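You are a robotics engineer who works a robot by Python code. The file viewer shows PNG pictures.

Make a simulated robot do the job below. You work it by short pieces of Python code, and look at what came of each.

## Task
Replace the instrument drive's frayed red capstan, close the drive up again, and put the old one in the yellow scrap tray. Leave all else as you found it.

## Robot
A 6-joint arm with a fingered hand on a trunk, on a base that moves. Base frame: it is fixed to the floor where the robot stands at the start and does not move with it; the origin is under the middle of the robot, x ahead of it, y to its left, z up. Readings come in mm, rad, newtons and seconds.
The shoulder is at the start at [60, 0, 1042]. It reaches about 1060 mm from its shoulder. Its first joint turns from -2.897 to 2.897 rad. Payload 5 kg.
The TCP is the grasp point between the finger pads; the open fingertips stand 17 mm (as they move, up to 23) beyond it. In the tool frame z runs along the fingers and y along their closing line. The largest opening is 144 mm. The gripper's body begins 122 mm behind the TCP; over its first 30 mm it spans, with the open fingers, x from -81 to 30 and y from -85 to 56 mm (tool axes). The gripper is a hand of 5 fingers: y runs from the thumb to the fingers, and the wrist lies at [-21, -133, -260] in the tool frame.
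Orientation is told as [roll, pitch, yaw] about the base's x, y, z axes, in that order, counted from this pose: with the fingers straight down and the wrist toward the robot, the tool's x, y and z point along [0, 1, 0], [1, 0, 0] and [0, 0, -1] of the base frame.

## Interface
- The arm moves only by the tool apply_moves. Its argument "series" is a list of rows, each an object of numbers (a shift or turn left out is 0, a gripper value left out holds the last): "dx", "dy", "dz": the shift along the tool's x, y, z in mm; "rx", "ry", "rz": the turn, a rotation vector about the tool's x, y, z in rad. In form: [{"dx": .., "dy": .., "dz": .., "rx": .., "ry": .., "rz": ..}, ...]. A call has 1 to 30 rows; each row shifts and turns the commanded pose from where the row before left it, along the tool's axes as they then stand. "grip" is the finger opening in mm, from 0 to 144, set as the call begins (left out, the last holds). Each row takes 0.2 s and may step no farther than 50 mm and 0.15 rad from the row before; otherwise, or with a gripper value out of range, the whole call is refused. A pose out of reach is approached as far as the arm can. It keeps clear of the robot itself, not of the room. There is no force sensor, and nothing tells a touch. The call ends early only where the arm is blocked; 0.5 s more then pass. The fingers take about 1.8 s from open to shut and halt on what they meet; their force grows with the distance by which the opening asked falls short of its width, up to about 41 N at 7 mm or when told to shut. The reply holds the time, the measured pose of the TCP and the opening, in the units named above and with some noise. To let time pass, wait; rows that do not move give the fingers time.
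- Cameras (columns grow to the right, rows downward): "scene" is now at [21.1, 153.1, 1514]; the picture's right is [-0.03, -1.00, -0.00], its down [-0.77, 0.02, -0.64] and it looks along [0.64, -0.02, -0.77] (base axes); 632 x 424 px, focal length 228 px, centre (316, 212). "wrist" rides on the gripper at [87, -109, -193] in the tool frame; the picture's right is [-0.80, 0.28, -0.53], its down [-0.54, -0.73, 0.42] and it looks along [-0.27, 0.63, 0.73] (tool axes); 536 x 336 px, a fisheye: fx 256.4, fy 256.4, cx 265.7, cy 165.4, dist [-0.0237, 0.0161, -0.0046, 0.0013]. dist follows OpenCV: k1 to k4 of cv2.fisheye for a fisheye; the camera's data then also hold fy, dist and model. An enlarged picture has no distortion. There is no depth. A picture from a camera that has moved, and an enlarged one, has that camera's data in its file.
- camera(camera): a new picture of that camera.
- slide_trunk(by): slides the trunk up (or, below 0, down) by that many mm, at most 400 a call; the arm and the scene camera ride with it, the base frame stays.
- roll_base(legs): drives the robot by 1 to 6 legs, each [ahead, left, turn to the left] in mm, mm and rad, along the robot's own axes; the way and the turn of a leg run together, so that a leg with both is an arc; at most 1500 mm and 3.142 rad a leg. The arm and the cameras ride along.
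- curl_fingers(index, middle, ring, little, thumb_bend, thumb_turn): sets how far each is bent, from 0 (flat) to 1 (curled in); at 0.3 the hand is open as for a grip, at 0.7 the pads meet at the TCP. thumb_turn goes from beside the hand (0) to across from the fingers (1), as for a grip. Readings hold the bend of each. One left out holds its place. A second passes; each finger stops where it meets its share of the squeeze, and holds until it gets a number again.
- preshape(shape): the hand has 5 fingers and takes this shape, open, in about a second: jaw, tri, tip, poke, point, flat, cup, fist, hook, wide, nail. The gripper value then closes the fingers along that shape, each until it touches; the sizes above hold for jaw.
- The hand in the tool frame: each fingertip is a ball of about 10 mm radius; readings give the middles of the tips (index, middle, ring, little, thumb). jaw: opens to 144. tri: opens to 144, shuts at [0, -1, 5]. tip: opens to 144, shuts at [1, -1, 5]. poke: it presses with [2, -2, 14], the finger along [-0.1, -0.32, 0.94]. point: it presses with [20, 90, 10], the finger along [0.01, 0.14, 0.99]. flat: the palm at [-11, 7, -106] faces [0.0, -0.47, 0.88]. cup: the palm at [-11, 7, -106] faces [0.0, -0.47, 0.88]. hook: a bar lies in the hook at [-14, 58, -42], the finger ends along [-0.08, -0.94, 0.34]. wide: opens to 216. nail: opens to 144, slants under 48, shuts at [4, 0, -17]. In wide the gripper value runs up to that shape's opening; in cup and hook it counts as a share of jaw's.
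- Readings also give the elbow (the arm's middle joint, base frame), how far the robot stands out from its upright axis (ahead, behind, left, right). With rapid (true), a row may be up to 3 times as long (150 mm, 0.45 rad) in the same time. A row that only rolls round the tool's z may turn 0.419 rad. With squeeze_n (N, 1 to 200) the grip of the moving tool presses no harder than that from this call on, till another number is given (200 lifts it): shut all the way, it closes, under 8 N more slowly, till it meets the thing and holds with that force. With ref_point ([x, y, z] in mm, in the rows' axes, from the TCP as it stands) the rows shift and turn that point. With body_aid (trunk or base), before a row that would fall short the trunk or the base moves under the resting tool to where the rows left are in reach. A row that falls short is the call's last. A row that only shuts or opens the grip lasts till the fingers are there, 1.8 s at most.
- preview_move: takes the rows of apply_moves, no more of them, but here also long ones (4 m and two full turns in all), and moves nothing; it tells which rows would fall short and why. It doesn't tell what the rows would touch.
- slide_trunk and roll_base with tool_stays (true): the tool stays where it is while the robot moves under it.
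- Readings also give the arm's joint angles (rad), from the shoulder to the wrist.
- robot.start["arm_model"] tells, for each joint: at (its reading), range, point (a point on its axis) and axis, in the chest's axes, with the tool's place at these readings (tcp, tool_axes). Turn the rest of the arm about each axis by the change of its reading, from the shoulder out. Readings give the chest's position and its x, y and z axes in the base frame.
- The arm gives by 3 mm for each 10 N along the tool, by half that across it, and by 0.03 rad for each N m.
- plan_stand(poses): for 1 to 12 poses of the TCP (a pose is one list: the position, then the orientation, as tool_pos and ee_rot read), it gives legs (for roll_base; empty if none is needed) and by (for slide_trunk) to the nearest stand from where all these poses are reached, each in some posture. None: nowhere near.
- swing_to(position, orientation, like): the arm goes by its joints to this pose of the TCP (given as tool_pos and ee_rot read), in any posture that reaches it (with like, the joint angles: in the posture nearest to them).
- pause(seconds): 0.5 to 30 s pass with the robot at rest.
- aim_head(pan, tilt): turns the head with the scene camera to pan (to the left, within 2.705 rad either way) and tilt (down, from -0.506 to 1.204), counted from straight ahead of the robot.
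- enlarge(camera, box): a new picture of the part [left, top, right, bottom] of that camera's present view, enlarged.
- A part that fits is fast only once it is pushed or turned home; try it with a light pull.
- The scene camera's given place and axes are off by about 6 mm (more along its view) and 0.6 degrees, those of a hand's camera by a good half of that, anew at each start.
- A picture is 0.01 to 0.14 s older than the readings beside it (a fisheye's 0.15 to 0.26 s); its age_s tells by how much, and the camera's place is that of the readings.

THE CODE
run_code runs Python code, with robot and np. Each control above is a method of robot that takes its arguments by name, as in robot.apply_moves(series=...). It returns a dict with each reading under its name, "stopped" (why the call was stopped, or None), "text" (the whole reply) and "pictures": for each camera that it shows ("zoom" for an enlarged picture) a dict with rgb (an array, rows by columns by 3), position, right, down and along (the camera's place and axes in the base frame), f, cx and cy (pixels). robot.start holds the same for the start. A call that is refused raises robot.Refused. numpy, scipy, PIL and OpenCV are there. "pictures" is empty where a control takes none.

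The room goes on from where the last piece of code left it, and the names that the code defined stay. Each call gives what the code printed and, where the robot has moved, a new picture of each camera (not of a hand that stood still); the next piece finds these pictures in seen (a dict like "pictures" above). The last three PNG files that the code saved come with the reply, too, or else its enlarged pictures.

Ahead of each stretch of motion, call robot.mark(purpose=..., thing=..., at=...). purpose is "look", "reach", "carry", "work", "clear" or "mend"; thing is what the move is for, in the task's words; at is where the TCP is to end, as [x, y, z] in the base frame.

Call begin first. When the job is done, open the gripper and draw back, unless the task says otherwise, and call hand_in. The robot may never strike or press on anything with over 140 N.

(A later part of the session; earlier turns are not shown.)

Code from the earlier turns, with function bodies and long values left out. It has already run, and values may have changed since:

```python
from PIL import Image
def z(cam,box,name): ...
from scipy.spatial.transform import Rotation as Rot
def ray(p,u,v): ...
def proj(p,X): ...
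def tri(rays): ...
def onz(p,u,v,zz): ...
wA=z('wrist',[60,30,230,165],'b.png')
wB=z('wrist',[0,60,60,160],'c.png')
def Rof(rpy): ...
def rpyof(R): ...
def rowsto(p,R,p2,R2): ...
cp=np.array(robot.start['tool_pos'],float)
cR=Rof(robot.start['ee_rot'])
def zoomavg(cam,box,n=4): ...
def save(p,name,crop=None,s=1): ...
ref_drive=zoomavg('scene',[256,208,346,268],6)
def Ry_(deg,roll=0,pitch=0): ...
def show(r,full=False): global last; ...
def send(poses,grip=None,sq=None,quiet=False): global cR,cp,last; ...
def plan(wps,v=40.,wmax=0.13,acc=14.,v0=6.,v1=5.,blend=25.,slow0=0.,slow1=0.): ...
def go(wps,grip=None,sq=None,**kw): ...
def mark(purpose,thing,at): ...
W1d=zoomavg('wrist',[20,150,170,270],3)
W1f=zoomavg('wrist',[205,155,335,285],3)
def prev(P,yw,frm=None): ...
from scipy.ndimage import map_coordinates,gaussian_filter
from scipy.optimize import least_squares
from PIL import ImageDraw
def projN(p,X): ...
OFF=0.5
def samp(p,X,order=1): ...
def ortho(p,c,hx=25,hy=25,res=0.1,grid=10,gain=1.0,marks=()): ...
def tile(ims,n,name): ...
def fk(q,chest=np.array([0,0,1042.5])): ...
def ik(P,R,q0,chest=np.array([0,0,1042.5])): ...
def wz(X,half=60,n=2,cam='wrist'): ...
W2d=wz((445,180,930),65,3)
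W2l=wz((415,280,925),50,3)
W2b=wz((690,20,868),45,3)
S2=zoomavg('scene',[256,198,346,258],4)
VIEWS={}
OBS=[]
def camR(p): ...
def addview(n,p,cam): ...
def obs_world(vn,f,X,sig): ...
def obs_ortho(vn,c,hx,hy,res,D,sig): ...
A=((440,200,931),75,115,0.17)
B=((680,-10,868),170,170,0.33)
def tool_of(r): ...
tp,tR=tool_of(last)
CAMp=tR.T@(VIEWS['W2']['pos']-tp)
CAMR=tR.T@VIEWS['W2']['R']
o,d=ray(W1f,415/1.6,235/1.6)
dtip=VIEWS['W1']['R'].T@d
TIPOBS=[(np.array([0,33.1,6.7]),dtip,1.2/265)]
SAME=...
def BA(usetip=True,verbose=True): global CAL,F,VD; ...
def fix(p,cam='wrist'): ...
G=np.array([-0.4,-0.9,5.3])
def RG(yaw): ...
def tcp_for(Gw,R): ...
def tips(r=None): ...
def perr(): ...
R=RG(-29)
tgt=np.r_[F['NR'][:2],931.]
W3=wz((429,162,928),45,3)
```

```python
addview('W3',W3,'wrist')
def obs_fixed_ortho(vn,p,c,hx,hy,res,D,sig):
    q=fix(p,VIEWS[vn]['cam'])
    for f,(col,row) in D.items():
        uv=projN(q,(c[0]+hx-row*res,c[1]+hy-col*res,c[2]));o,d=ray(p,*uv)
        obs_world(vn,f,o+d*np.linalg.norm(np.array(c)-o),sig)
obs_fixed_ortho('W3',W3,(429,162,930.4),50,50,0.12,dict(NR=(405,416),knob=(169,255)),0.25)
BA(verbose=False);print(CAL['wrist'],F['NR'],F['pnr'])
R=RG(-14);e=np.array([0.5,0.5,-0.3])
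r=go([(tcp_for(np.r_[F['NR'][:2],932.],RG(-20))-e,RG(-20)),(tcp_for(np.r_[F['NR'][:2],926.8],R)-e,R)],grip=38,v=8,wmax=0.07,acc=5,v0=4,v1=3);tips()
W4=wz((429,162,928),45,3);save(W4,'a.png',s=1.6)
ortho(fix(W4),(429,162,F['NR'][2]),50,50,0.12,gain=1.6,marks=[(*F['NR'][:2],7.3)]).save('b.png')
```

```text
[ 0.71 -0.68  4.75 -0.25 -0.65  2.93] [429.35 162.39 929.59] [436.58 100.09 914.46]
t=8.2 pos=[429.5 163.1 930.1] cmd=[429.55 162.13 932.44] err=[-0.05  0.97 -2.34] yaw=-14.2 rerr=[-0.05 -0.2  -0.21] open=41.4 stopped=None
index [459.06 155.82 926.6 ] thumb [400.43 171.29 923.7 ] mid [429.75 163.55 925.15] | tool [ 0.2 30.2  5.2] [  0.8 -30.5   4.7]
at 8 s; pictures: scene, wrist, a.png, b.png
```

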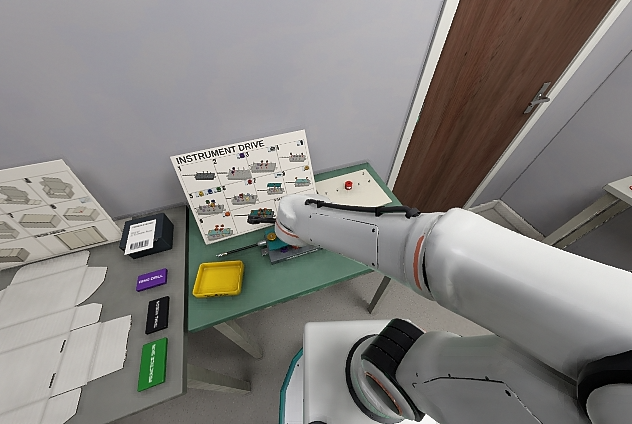

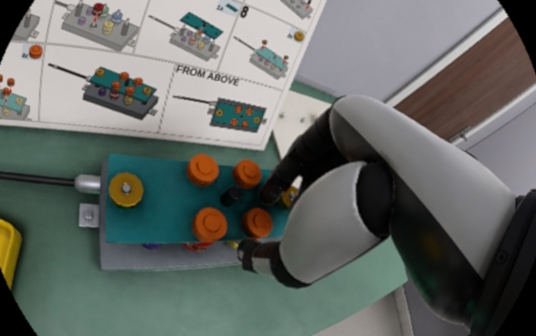

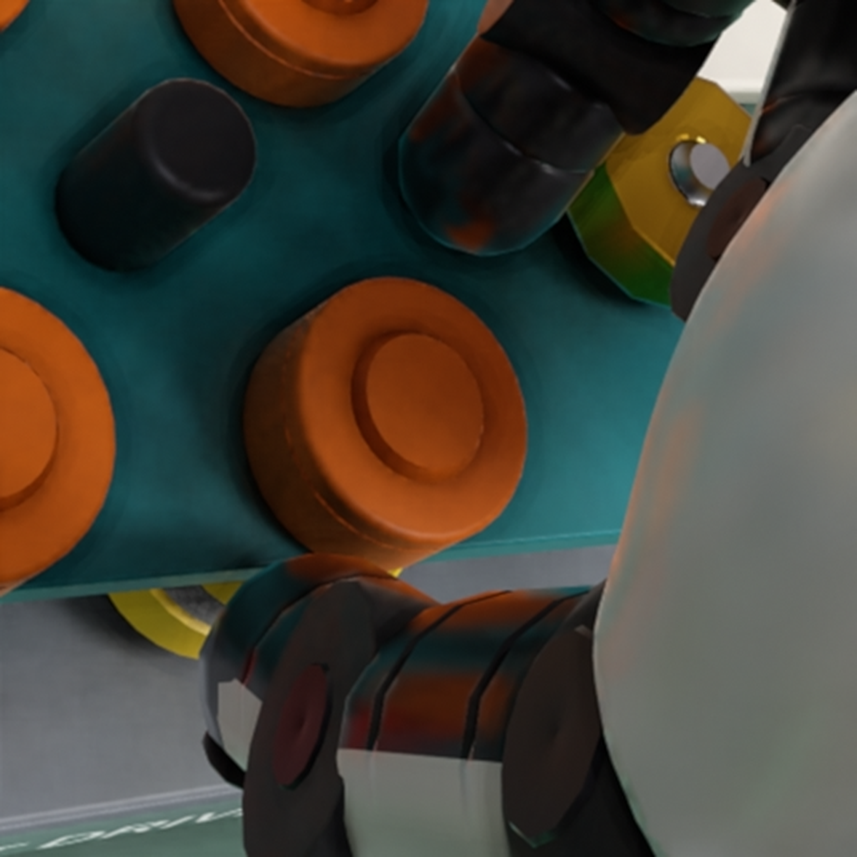

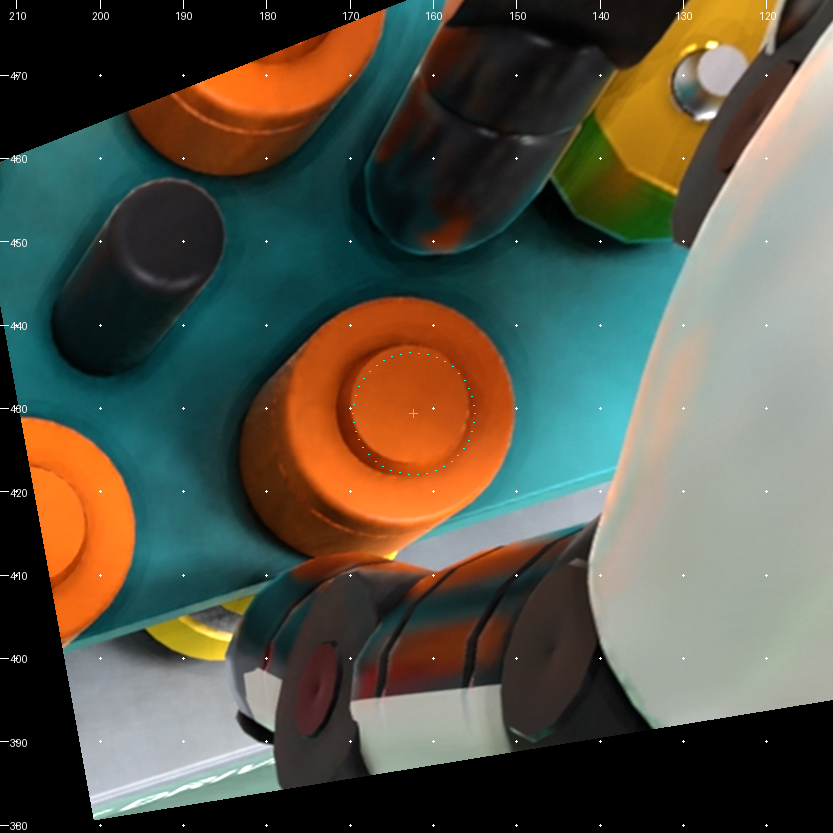

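```python
def grip(g,sq=None,n=1):
    r=send([(cp,cR)]*n,grip=g,sq=sq);tips();return r
mark('work','pull the near right orange disc off its shaft',cp+[0,0,30])
r=grip(0,25);print(r['text'])
W5=wz((429,162,928),45,3);save(W5,'a.png',s=1.6)
ortho(fix(W5),(429,162,F['NR'][2]),50,50,0.12,gain=1.6,marks=[(*F['NR'][:2],7.3)]).save('b.png')
```

```text
t=9.9 pos=[430.  161.7 930.7] cmd=[429.55 162.13 932.44] err=[ 0.45 -0.43 -1.74] yaw=-14.4 rerr=[-0.2  -0.34 -0.39] open=23.4 stopped=None
index [449.63 160.06 925.73] thumb [407.37 168.11 925.2 ] mid [428.5  164.09 925.47] | tool [ 3.3 19.1  6.1] [  0.6 -23.8   4.1]
t: 9.9
tool_pos: [430.0, 161.7, 930.7]
ee_rot: [-0.002, -0.059, -0.251]
opening: 23.4
shape: tip
bend: [0.65, 0.97, 0.99, 1.0, 0.62, 1.0]
fingertips: [[3.3, 19.1, 6.1], [-11.6, -5.0, -74.6], [-34.9, -9.7, -85.7], [-50.4, -10.1, -94.7], [0.6, -23.8, 4.1]]
joint angles: [-0.677, -0.314, 0.0, 2.508, -1.136, 0.824, 1.367]
elbow: [4.0, -43.9, 1392.3]
joints allow a turn about the tool's z of: [3.142, -0.349]
trunk travel left (down, up): [-451.0, 139.0]
robot x, y, heading: [0.6, -1.0, 0.003]
stands out: [488.0, 319.0, 319.0, 319.0]
chest position: [1.2, 0.1, 1042.8]
chest axes: [[1.0, -0.0001, -0.0001], [0.0001, 1.0, -0.0005], [0.0001, 0.0005, 1.0]]
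head pan, tilt: [-0.031, 0.874]
at 10 s; pictures: scene, wrist, a.png, b.png
```

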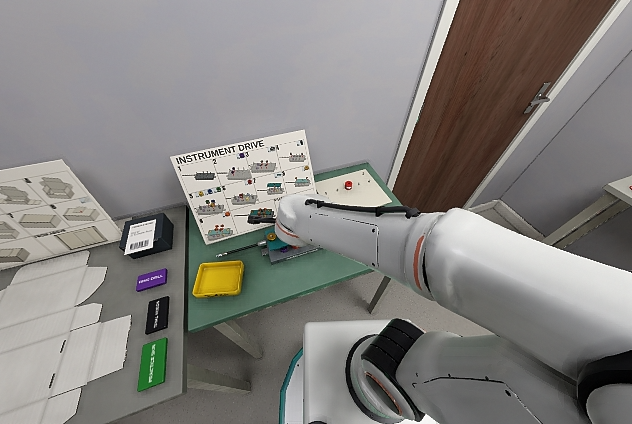

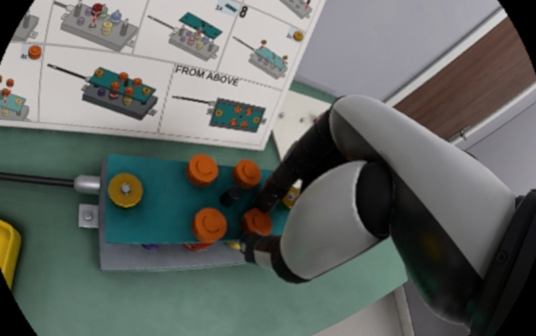

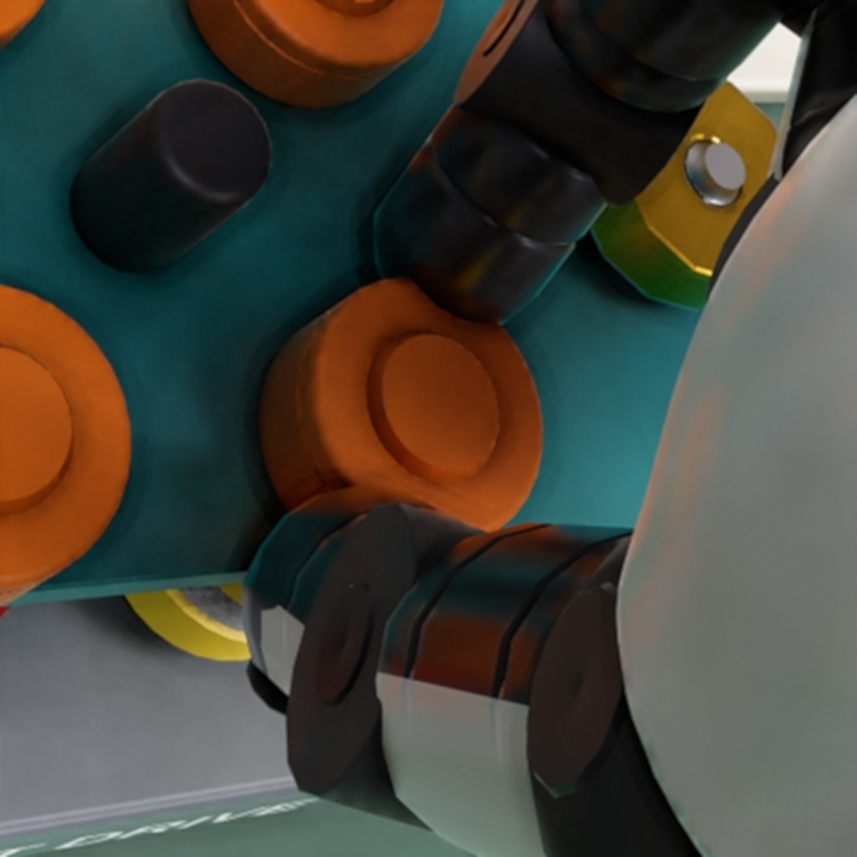

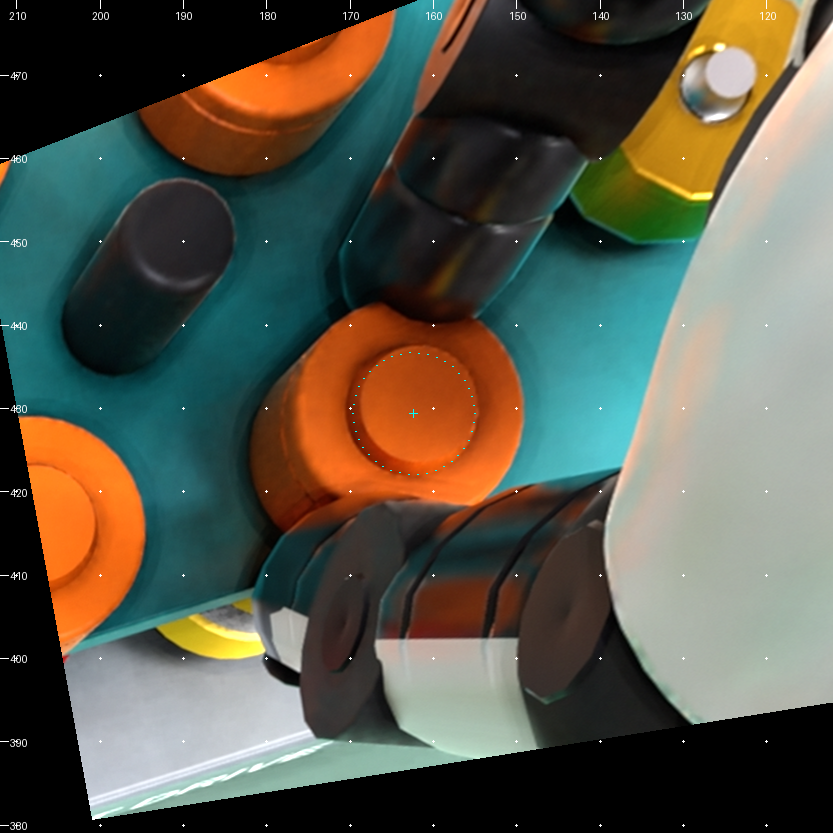

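```python
GR={}
GR['NR']=dict(cp=cp.copy(),cR=cR.copy(),pic=W5,r=last)
r=go([(cp+[0,0,30],cR)],v=8,acc=3,v0=2.5,v1=5,slow0=8);tips()
W6=wz(cp+[0,0,-10],45,3);save(W6,'a.png',s=1.6)
ortho(fix(W6),(435,175,F['NR'][2]),50,50,0.12,gain=1.6,marks=[(*F['NR'][:2],4),(*F['NL'][:2],7.3)]).save('b.png')
```

```text
t=11.7 pos=[428.6 161.5 961.7] cmd=[429.55 162.13 962.44] err=[-0.95 -0.63 -0.74] yaw=-14.2 rerr=[ 0.02  0.08 -0.21] open=22.6 stopped=None
index [447.23 158.02 957.96] thumb [405.88 169.62 957.47] mid [426.56 163.82 957.71] | tool [ 1.2 18.7  4.7] [  2.3 -24.2   3. ]
at 12 s; pictures: scene, wrist, a.png, b.png
```

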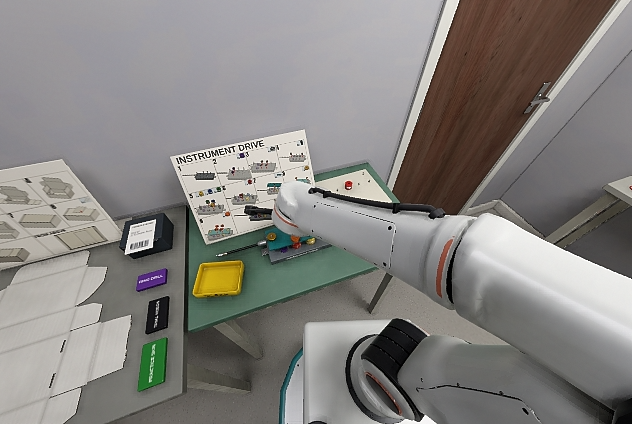

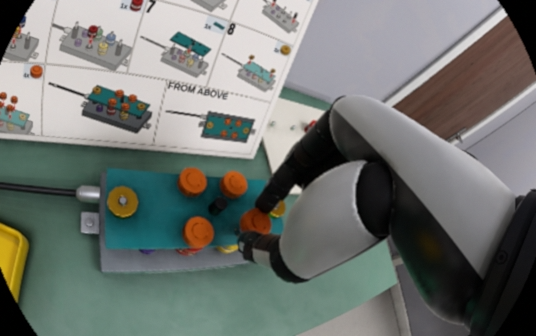

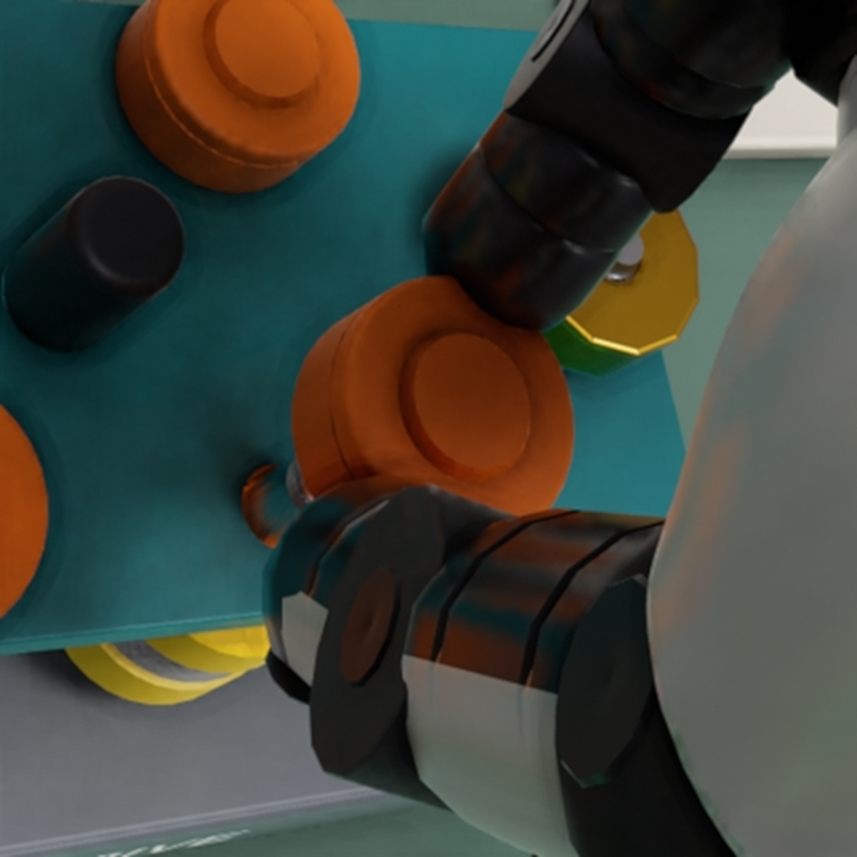

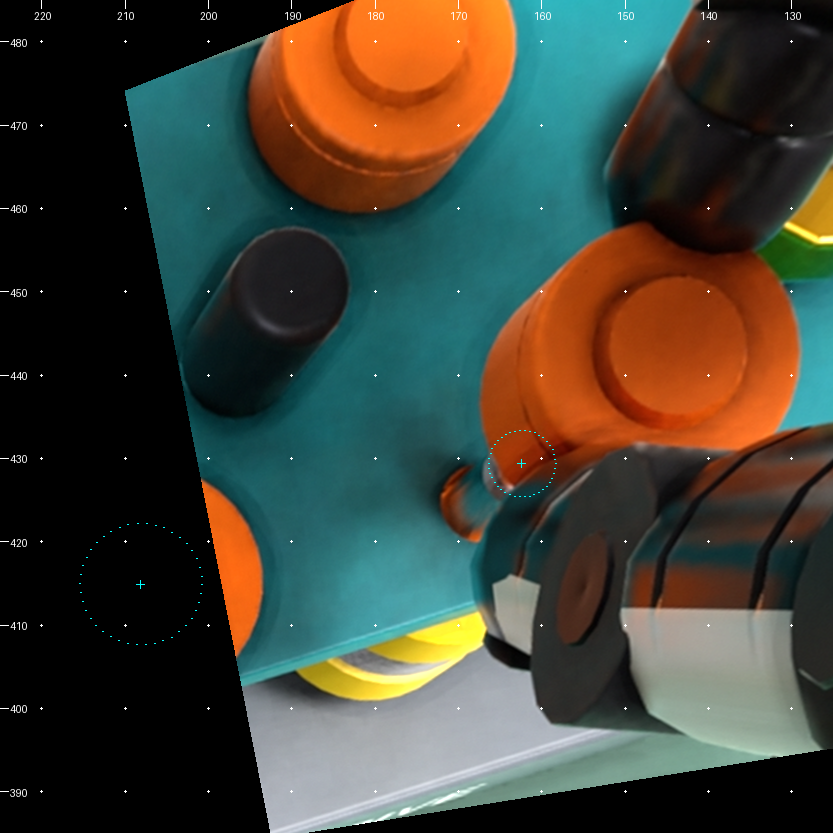

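```python
def chan(rgb,kind):
    a=gaussian_filter(rgb.astype(float),(0.8,0.8,0));r,g,b=a[...,0],a[...,1],a[...,2];s=r+g+b+25
    if kind=='orange': return (r-g)/s*2
    if kind=='red': return (r-g)/s*1.3
    if kind=='brass': return (r-b)/s*1.5
    if kind=='teal': return (b-r)/s*3
    if kind=='lum': return np.log(s)*1.5
    if kind=='dark': return -np.log(s)*1.0
# edge: (type, r, z, channel): 'far'/'near' = that half of the rim, 'all', or ('side', r, (z0,z1), channel); channel is higher inside
def model_pts(edges,P,Rm,cam):
    v=Rm.T@(P-cam);a0=np.arctan2(v[1],v[0]);out=[]
    for k,(ty,r,zz,ch) in enumerate(edges):
        if ty=='side':
            h=np.hypot(v[0],v[1])
            if h<3*r: continue
            for sg in (1,-1):
                a=a0+sg*(np.pi/2+np.arcsin(r/h))
                for z_ in np.linspace(zz[0],zz[1],8): out.append((k,a,z_,1))
        else:
            rng={'far':(-1.45,1.45),'near':(np.pi-1.35,np.pi+1.35),'all':(0,2*np.pi)}[ty]
            for a in np.linspace(*rng,60 if ty=='all' else 40,endpoint=False): out.append((k,a0+a,zz,0))
    return out
def pts3(edges,mp,P,Rm):
    k=np.array([m[0] for m in mp]);a=np.array([m[1] for m in mp]);z_=np.array([np.mean(edges[m[0]][2]) if not m[3] else m[2] for m in mp]);sd=np.array([m[3] for m in mp])
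    r=np.array([edges[i][1] for i in k]);n=np.stack([np.cos(a),np.sin(a),0*a],-1)
    X=n*r[:,None]+np.array([0,0,1.])*z_[:,None];T=np.where(sd[:,None]==1,np.array([0,0,1.]),np.stack([-np.sin(a),np.cos(a),0*a],-1))
    return P+X@Rm.T,T@Rm.T,n@Rm.T
def find_edges(p,edges,mp,P,Rm,rng_mm,CH,occ=None,thr=0.035):
    X,T,N=pts3(edges,mp,P,Rm);u=projN(p,X);t=projN(p,X+0.1*T)-u;t/=np.linalg.norm(t,axis=1)[:,None]
    n=np.stack([t[:,1],-t[:,0]],-1);n*=np.sign(np.sum(n*(projN(p,X+0.1*N)-u),1))[:,None]
    sc=p['f']/((P-p['position'])@p['along']);w=max(rng_mm*sc,2.5);s=np.arange(-w-1,w+1.01,0.5)
    out=[]
    for i,m in enumerate(mp):
        uv=u[i]+s[:,None]*n[i]-OFF
        H,Wd=p['rgb'].shape[:2]
        if uv.min()<1 or uv[:,0].max()>Wd-2 or uv[:,1].max()>H-2: continue
        if occ is not None and occ(X[i]): continue
        pr=np.mean([map_coordinates(CH[edges[m[0]][3]],[uv[:,1]+d*t[i,1],uv[:,0]+d*t[i,0]],order=1) for d in(-1.5,0,1.5)],0)
        g=-(pr[4:]-pr[:-4])/2;j=np.argmax(g)
        if g[j]<thr*min(1,5/sc) or j==0 or j==len(g)-1: continue
        dj=0.5*(g[j-1]-g[j+1])/(g[j-1]-2*g[j]+g[j+1]-1e-12)
        out.append((i,u[i]+(s[j+2]+dj*0.5)*n[i],n[i]))
    return out,sc
def finger_occ(r,cam,rad=(10.5,12.)):
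    tp,tR=tool_of(r);f=np.array(r['fingertips']);segs=[]
    segs=[(f[0],f[0]+np.array([0,14,-26.]),rad[0]),(f[4],f[4]+np.array([0,-14,-14.]),rad[1]),(f[4]+np.array([0,-14,-14.]),f[4]+np.array([0,-22,-50.]),14.)]
    Bs=[(tp+tR@(a+(b-a)*s),rr) for a,b,rr in segs for s in np.linspace(0,1,6)]
    def occ(X):
        d=X-cam;L=np.linalg.norm(d);d=d/L
        for c,rr in Bs:
            t=np.clip((c-cam)@d,0,L)
            if np.linalg.norm(cam+t*d-c)<rr: return True
        return False
    return occ
def fitobj(p,edges,P0,tilt0=(0,0),sig=(50,50,50),sigt=1e-3,occ=None,rngs=(2.5,1.2,0.6,0.5),name=None,ret=False):
    CH={c:chan(p['rgb'],c) for c in {e[3] for e in edges}};x0=np.r_[P0,tilt0].astype(float);x=x0.copy()
    RM=lambda x:Rot.from_rotvec([np.radians(x[3]),np.radians(x[4]),0]).as_matrix()
    for rg in rngs:
        mp=model_pts(edges,x[:3],RM(x),p['position']);E,sc=find_edges(p,edges,mp,x[:3],RM(x),rg,CH,occ)
        if len(E)<8: print('few edges');break
        idx=[e[0] for e in E];U=np.array([e[1] for e in E]);Nn=np.array([e[2] for e in E]);m2=[mp[i] for i in idx]
        def res(x): return np.r_[np.sum((projN(p,pts3(edges,m2,x[:3],RM(x))[0])-U)*Nn,1)/sc/0.15,(x[:3]-x0[:3])/sig,(x[3:]-x0[3:])/sigt]
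        n_=len(E)
        def loss(z):
            rho=np.stack([np.log1p(z),1/(1+z),-1/(1+z)**2]);rho[0,n_:]=z[n_:];rho[1,n_:]=1;rho[2,n_:]=0;return rho
        s=least_squares(res,x,loss=loss,f_scale=max(1,rg*1.5));x=s.x
    info=dict(n=len(E),med=np.median(np.abs(s.fun[:len(E)]))*0.15)
    if name is not None:
        uu=projN(p,pts3(edges,mp,x[:3],RM(x))[0]);lo=np.floor(uu.min(0)-4*sc).astype(int);hi=np.ceil(uu.max(0)+4*sc).astype(int);k=500/max(hi-lo)
        im=Image.fromarray(np.clip(p['rgb']*1.6,0,255).astype(np.uint8)).crop((*lo,*hi));im=im.resize((int(im.width*k),int(im.height*k)),Image.BICUBIC);d=ImageDraw.Draw(im)
        for q in (uu-lo)*k: d.ellipse([q[0]-1,q[1]-1,q[0]+1,q[1]+1],fill=(0,255,255))
        for q in (U-lo)*k: d.ellipse([q[0]-1,q[1]-1,q[0]+1,q[1]+1],fill=(255,255,255))
        d.text((3,3),name,fill='white');OV.append(im)
    if ret: return x,info,(m2,U,Nn,sc)
    return x,info
def disc_edges(R=13.4,zt=-2.6,zb=-11.5,rb=7.1): return [('all',rb,0,'lum'),('far',R,zt,'orange'),('near',R,zb,'orange'),('side',R,(zt-1,zb+1),'orange')]
OV=[];DAT=[]
for nm,p,fs in [('W2',W2d,['FR','FL','NR','NL']),('W3',W3,['NR']),('W4',W4,['NR']),('W1',W1d,['FL'])]:
    for f in fs:
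        q=fix(p);x,info,dat=fitobj(q,disc_edges(),F[f],sig=(50,50,0.05),name=nm+f,ret=True);print(nm,f,x,x[:3]-F[f],info);DAT.append((q,x,dat))
def res(y):
    ed=disc_edges(*y[:4]);out=[]
    for k,(q,x,(m2,U,Nn,sc)) in enumerate(DAT):
        P=np.r_[y[4+2*k:6+2*k],x[2]];out+=list(np.sum((projN(q,pts3(ed,m2,P,np.eye(3))[0])-U)*Nn,1)/sc/0.1)
    return out
s=least_squares(res,np.r_[13.4,-2.6,-11.5,7.1,np.ravel([d[1][:2] for d in DAT])],loss='cauchy');print(s.x[:4],np.median(np.abs(s.fun))*0.1);DISCP=s.x[:4]
tile(OV[:6],3,'a.png')
```

```text
W2 FR [478.58 177.38 929.58   0.    -0.  ] [-0.26 -0.6  -0.  ] {'n': 56, 'med': np.float64(0.08217267139814265)}
W2 FL [464.07 223.08 929.57   0.     0.  ] [-0.2  -0.67 -0.01] {'n': 65, 'med': np.float64(0.11811163213480332)}
W2 NR [428.9  161.77 929.59   0.     0.  ] [-0.45 -0.62  0.  ] {'n': 77, 'med': np.float64(0.16239636787361533)}
W2 NL [414.7  207.35 929.56   0.     0.  ] [-0.19 -0.75 -0.01] {'n': 68, 'med': np.float64(0.13051526463955188)}
W3 NR [429.16 162.79 929.59   0.     0.  ] [-0.19  0.41  0.  ] {'n': 79, 'med': np.float64(0.11307588107455106)}
W4 NR [430.49 162.83 929.59   0.     0.  ] [1.13 0.44 0.  ] {'n': 61, 'med': np.float64(0.037969322767119985)}
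W1 FL [464.8  224.64 929.58  -0.     0.  ] [0.54 0.89 0.  ] {'n': 102, 'med': np.float64(0.5247101001891812)}
[ 13.77  -1.48 -12.7    6.97] 0.04811284292384464
at 12 s; pictures: a.png
```

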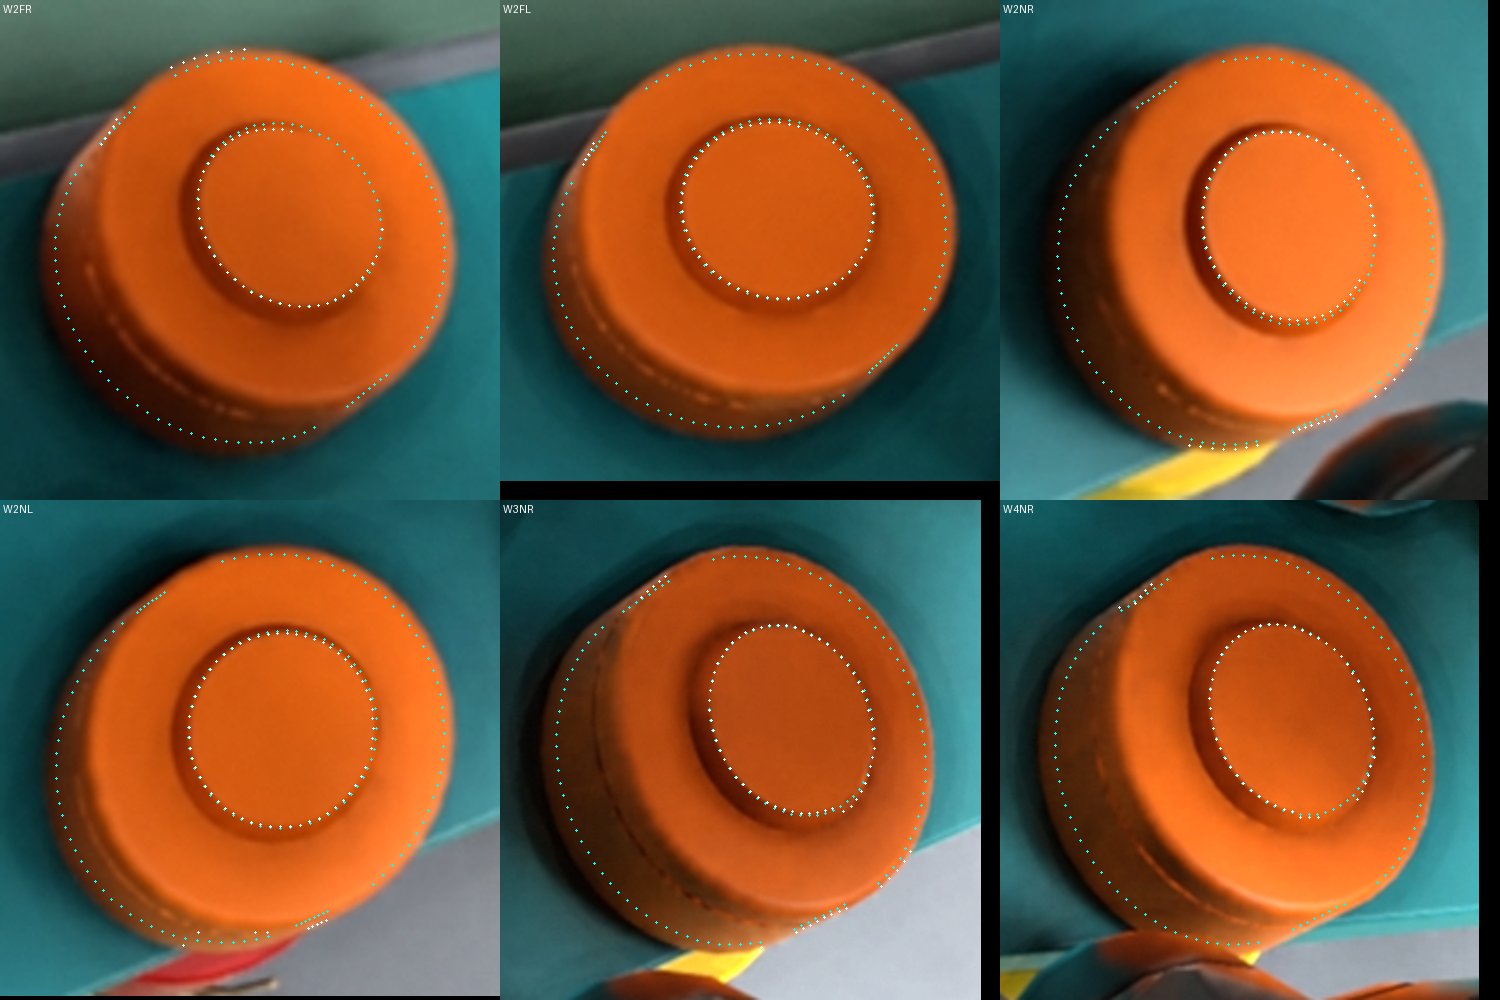

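```python
for it in range(3):
    OV=[];DAT=[]
    for nm,p,fs in [('W2',W2d,['FR','FL','NR','NL']),('W3',W3,['NR']),('W4',W4,['NR']),('W1',W1d,['FL','NR']),('S',ref_drive,['NL','FR'])]:
        for f in fs:
            q=fix(p,'scene' if nm=='S' else 'wrist');x,info,dat=fitobj(q,disc_edges(*DISCP),F[f],sig=(50,50,0.05),name=nm+f,ret=True,rngs=(2.5,1.2,.8));DAT.append((q,x,dat))
    s=least_squares(res,np.r_[DISCP,np.ravel([d[1][:2] for d in DAT])],loss='cauchy');print(s.x[:4],np.median(np.abs(s.fun))*0.1);DISCP=s.x[:4]
DE=disc_edges(*DISCP)
OV=OV[4:6]+OV[8:9]
for nm,p,r_,P in [('W4',W4,None,F['NR']),('W5',W5,GR['NR']['r'],F['NR']),('W6',W6,last,F['NR']+[-1,0,31])]:
    q=fix(p);occ=finger_occ(r_,q['position']) if r_ else None
    x,info=fitobj(q,DE,P,sig=(50,50,50),sigt=10,occ=occ,name=nm);print(nm,x,info)
    if r_: tp,tR=tool_of(r_);print('  in tool',tR.T@(x[:3]-tp))
tile(OV,3,'a.png')
```

```text
[ 14.11  -1.86 -12.5    6.93] 0.07441377681049534
[ 14.12  -1.89 -12.47   6.93] 0.07367912643022352
[ 14.12  -1.89 -12.47   6.93] 0.07369927769105115
W4 [430.18 163.4  930.21   0.17  -0.19] {'n': 140, 'med': np.float64(0.06548368672251526)}
W5 [430.37 162.04 929.84   0.33  -0.1 ] {'n': 106, 'med': np.float64(0.0602214429312905)}
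  in tool [0.42 0.22 0.87]
W6 [428.67 162.03 960.2    0.04  -1.41] {'n': 104, 'med': np.float64(0.05743652442871677)}
  in tool [ 0.53 -0.14  1.49]
at 12 s; pictures: a.png
```

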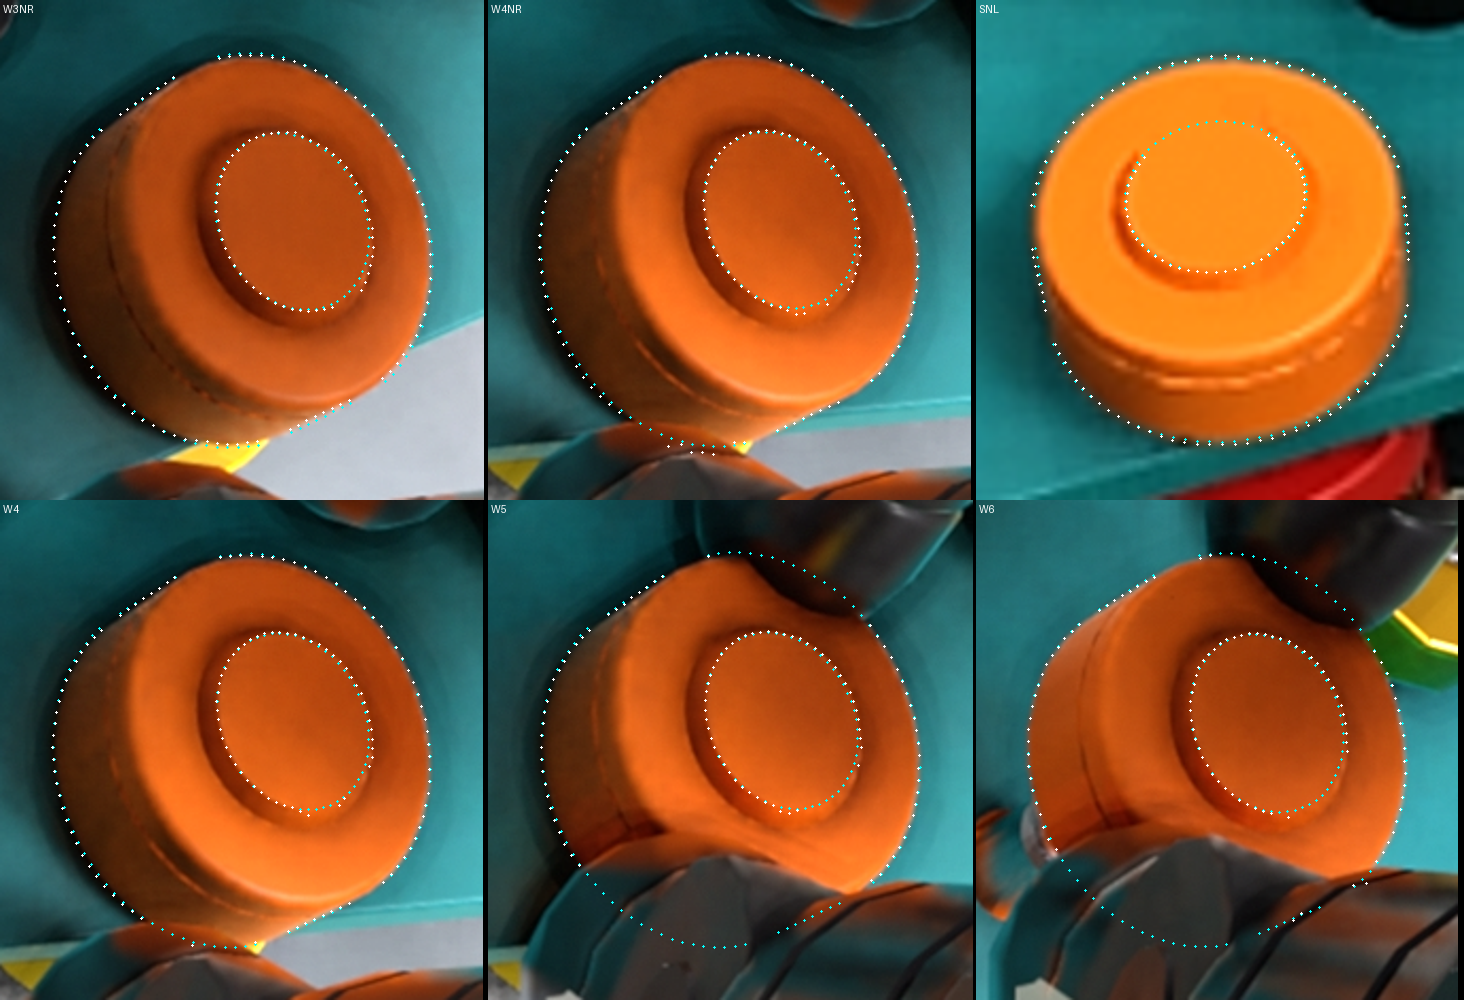

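```python
b0=F['bnl'].copy();ev=F['bnr']-F['bnl'];ev[2]=0;ev/=np.linalg.norm(ev);eu=np.array([-ev[1],ev[0],0]);print(b0,eu,ev)
def bd(u,v,h=0): return b0+u*eu+v*ev+np.array([0,0,h])
def post(P,yw,pitch=-3):
    qq=np.array(last['joint angles']);p0,R_,_=fk(qq);y0=np.degrees(rpyof(R_)[2]);m=9
    for s in np.linspace(0.05,1,20):
        qq,e=ik(p0+(np.array(P)-p0)*s,Ry_(y0+(yw-y0)*s,pitch=pitch),qq);m=min(m,abs(qq[5]))
    print(np.array(P),yw,qq,'min q6 %.2f'%m)
for yw in (-14,-25):
    for v in (25,107,189,230): post(bd(40,v,16),yw)
    post(F['cap'],yw);post((415,208,900),yw);post((310,430,885),yw);post(bd(-60,150,20),yw)
for yw in (-72,18,108): post((447,193,935),yw);post(bd(-60,150,20),yw);post(bd(50,140,20),yw)
```

```text
[531.78  74.99 858.52] [0.94 0.34 0.  ] [ 0.34 -0.94  0.  ]
[577.87  64.93 874.52] -14 [-0.21  0.07  0.    2.3  -1.25  0.36  1.41] min q6 0.36
[605.51 -12.27 874.52] -14 [-0.01  0.12  0.    2.24 -1.06  0.22  1.13] min q6 0.22
[633.15 -89.47 874.52] -14 [ 0.17  0.2   0.    2.13 -0.42  0.14  0.4 ] min q6 0.14
[ 646.97 -128.07  874.52] -14 [ 0.25  0.25  0.    2.06  0.    0.15 -0.08] min q6 0.15
[699.99  -0.28 885.08] -14 [-0.03  0.32  0.    1.93 -0.78  0.32  0.82] min q6 0.32
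[415 208 900] -14 [-0.82 -0.19  0.    2.49 -1.22  0.85  1.58] min q6 0.85
[310 430 885] -14 [-1.34  0.24  0.    2.05 -1.17  1.24  1.75] min q6 0.92
[525.86 -86.46 878.52] -14 [ 0.22 -0.07  0.    2.45 -0.22  0.09  0.2 ] min q6 0.09
[577.87  64.93 874.52] -25 [-0.28  0.1   0.    2.26 -1.28  0.56  1.53] min q6 0.56
[605.51 -12.27 874.52] -25 [-0.08  0.13  0.    2.22 -1.23  0.41  1.4 ] min q6 0.41
[633.15 -89.47 874.52] -25 [ 0.11  0.2   0.    2.13 -1.06  0.29  1.16] min q6 0.29
[ 646.97 -128.07  874.52] -25 [ 0.19  0.25  0.    2.07 -0.9   0.25  0.95] min q6 0.25
[699.99  -0.28 885.08] -25 [-0.08  0.34  0.    1.9  -1.03  0.48  1.15] min q6 0.48
[415 208 900] -25 [-0.87 -0.11  0.    2.42 -1.21  1.02  1.67] min q6 0.90
[310 430 885] -25 [-1.35  0.3   0.    1.96 -1.14  1.39  1.79] min q6 0.93
[525.86 -86.46 878.52] -25 [ 0.13 -0.07  0.    2.44 -1.18  0.25  1.28] min q6 0.25
[447 193 935] -72 [-0.79  0.16  0.    2.   -1.12  1.66  1.8 ] min q6 0.94
[525.86 -86.46 878.52] -72 [-0.12  0.12  0.    2.22 -1.22  1.05  1.74] min q6 0.90
[626.05 -39.97 878.52] -72 [-0.18  0.37  0.    1.88 -1.18  1.17  1.65] min q6 0.89
[447 193 935] 18 [-0.46 -0.32  0.    2.5  -0.43  0.33  0.37] min q6 0.33
[525.86 -86.46 878.52] 18 [ 0.43  0.03  0.    2.33  0.99  0.58 -1.84] min q6 0.25
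[626.05 -39.97 878.52] 18 [ 0.24  0.22  0.    2.09  0.92  0.47 -1.57] min q6 0.21
[447 193 935] 108 [-0.13  0.16  0.    2.01  0.31  1.46 -2.52] min q6 0.39
[525.86 -86.46 878.52] 108 [ 0.39  0.53  0.    1.63 -0.05  1.8  -3.02] min q6 0.37
[626.05 -39.97 878.52] 108 [ 0.27  0.75  0.    1.28 -0.04  1.89 -2.89] min q6 0.34
at 12 s; pictures: none, as the robot has not moved
```

```python
PARK=dict(NL=bd(30,35),NR=bd(30,85),FL=bd(80,35),FR=bd(80,85),nutR=bd(30,185),nutL=bd(30,135))
def inhand(edges,name,P_tool=(0.5,0,1.5),n=2,rngs=(2.5,1.2,0.6,0.5),sigt=10):
    tp,tR=tool_of(last);P=tp+tR@np.array(P_tool,float)
    p=wz(P+[0,0,-5],40,n);q=fix(p)
    x,info=fitobj(q,edges,P,sigt=sigt,occ=finger_occ(last,q['position']),name=name,rngs=rngs)
    h=tR.T@(x[:3]-tp);ax=tR.T@Rot.from_rotvec(np.radians([x[3],x[4],0])).apply([0,0,1.])
    print(name,'world',x,'tool',h,info);return dict(x=x,h=h,ax=ax,pic=p)
H=np.array([0.53,-0.14,1.49]);R=RG(-25)
tgt=PARK['NR']+[0,0,13.0]-R@H
mark('carry','orange disc to its resting place on the white board',tgt)
r=go([(np.array([500,92,965.]),RG(-20)),(tgt+[0,0,50],R),(tgt+[0,0,0.3],R)],v=36,v1=3,slow1=5,blend=30);tips()
OV=[];m=inhand(DE,'NR set');save(m['pic'],'a.png',s=1.5);tile(OV,1,'b.png')
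```

```text
t=14.4 pos=[589.3   4.6 876.6] cmd=[588.51   4.57 873.31] err=[0.79 0.03 3.29] yaw=-25.2 rerr=[ 0.21  0.18 -0.15] open=22.2 stopped=None
index [606.69  -3.33 872.61] thumb [567.58  13.92 872.26] mid [587.14   5.29 872.44] | tool [ 0.2 18.9  4.9] [ -0.8 -23.8   3.2]
NR set world [588.79   5.57 875.53   3.51  -4.  ] tool [ 0.66 -0.93  1.03] {'n': 89, 'med': np.float64(0.11061837017392308)}
at 14 s; pictures: scene, wrist, a.png, b.png
```

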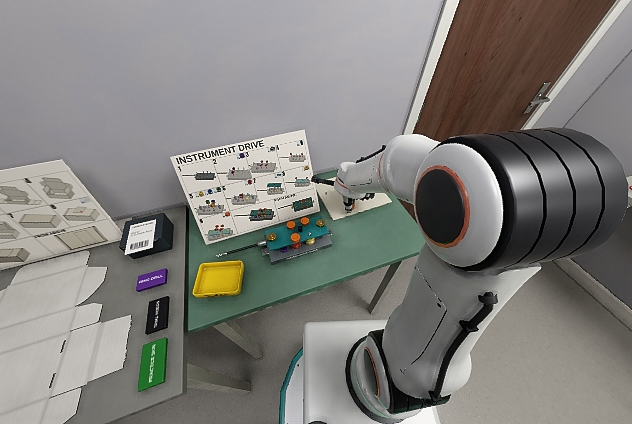

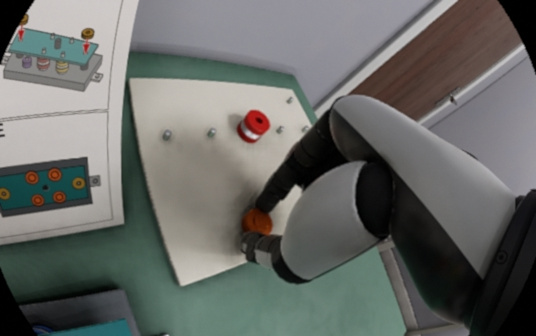

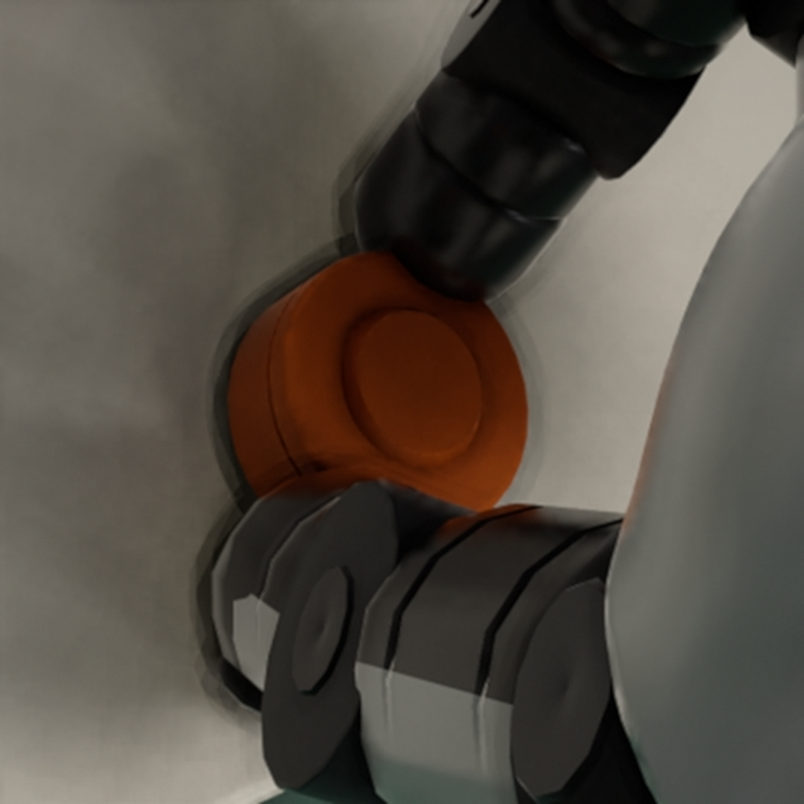

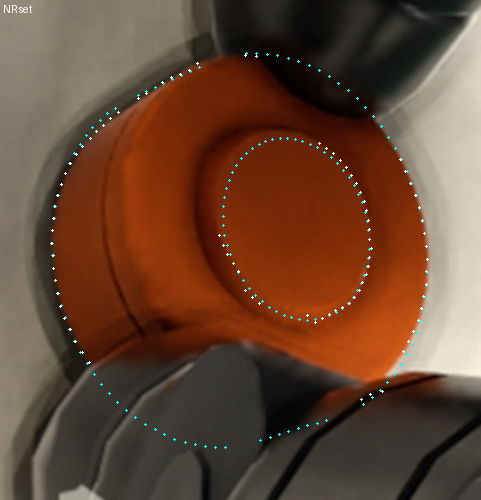

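```python
W7=zoomavg('wrist',[115,60,345,290],3);W7h=m['pic']
ortho(fix(W7),(680,20,868),170,170,0.33,grid=20,gain=1.2).save('a.png')
S7=wz((590,5,870),25,4,cam='scene');save(S7,'b.png',s=2)
S7d=zoomavg('scene',[256,208,346,268],4);ortho(fix(S7d,'scene'),(440,170,925),50,70,0.13,gain=1.3,marks=[(*F['NR'][:2],3)]).save('c.png')
r7=last
```

```text
at 14 s; pictures: a.png, b.png, c.png
```

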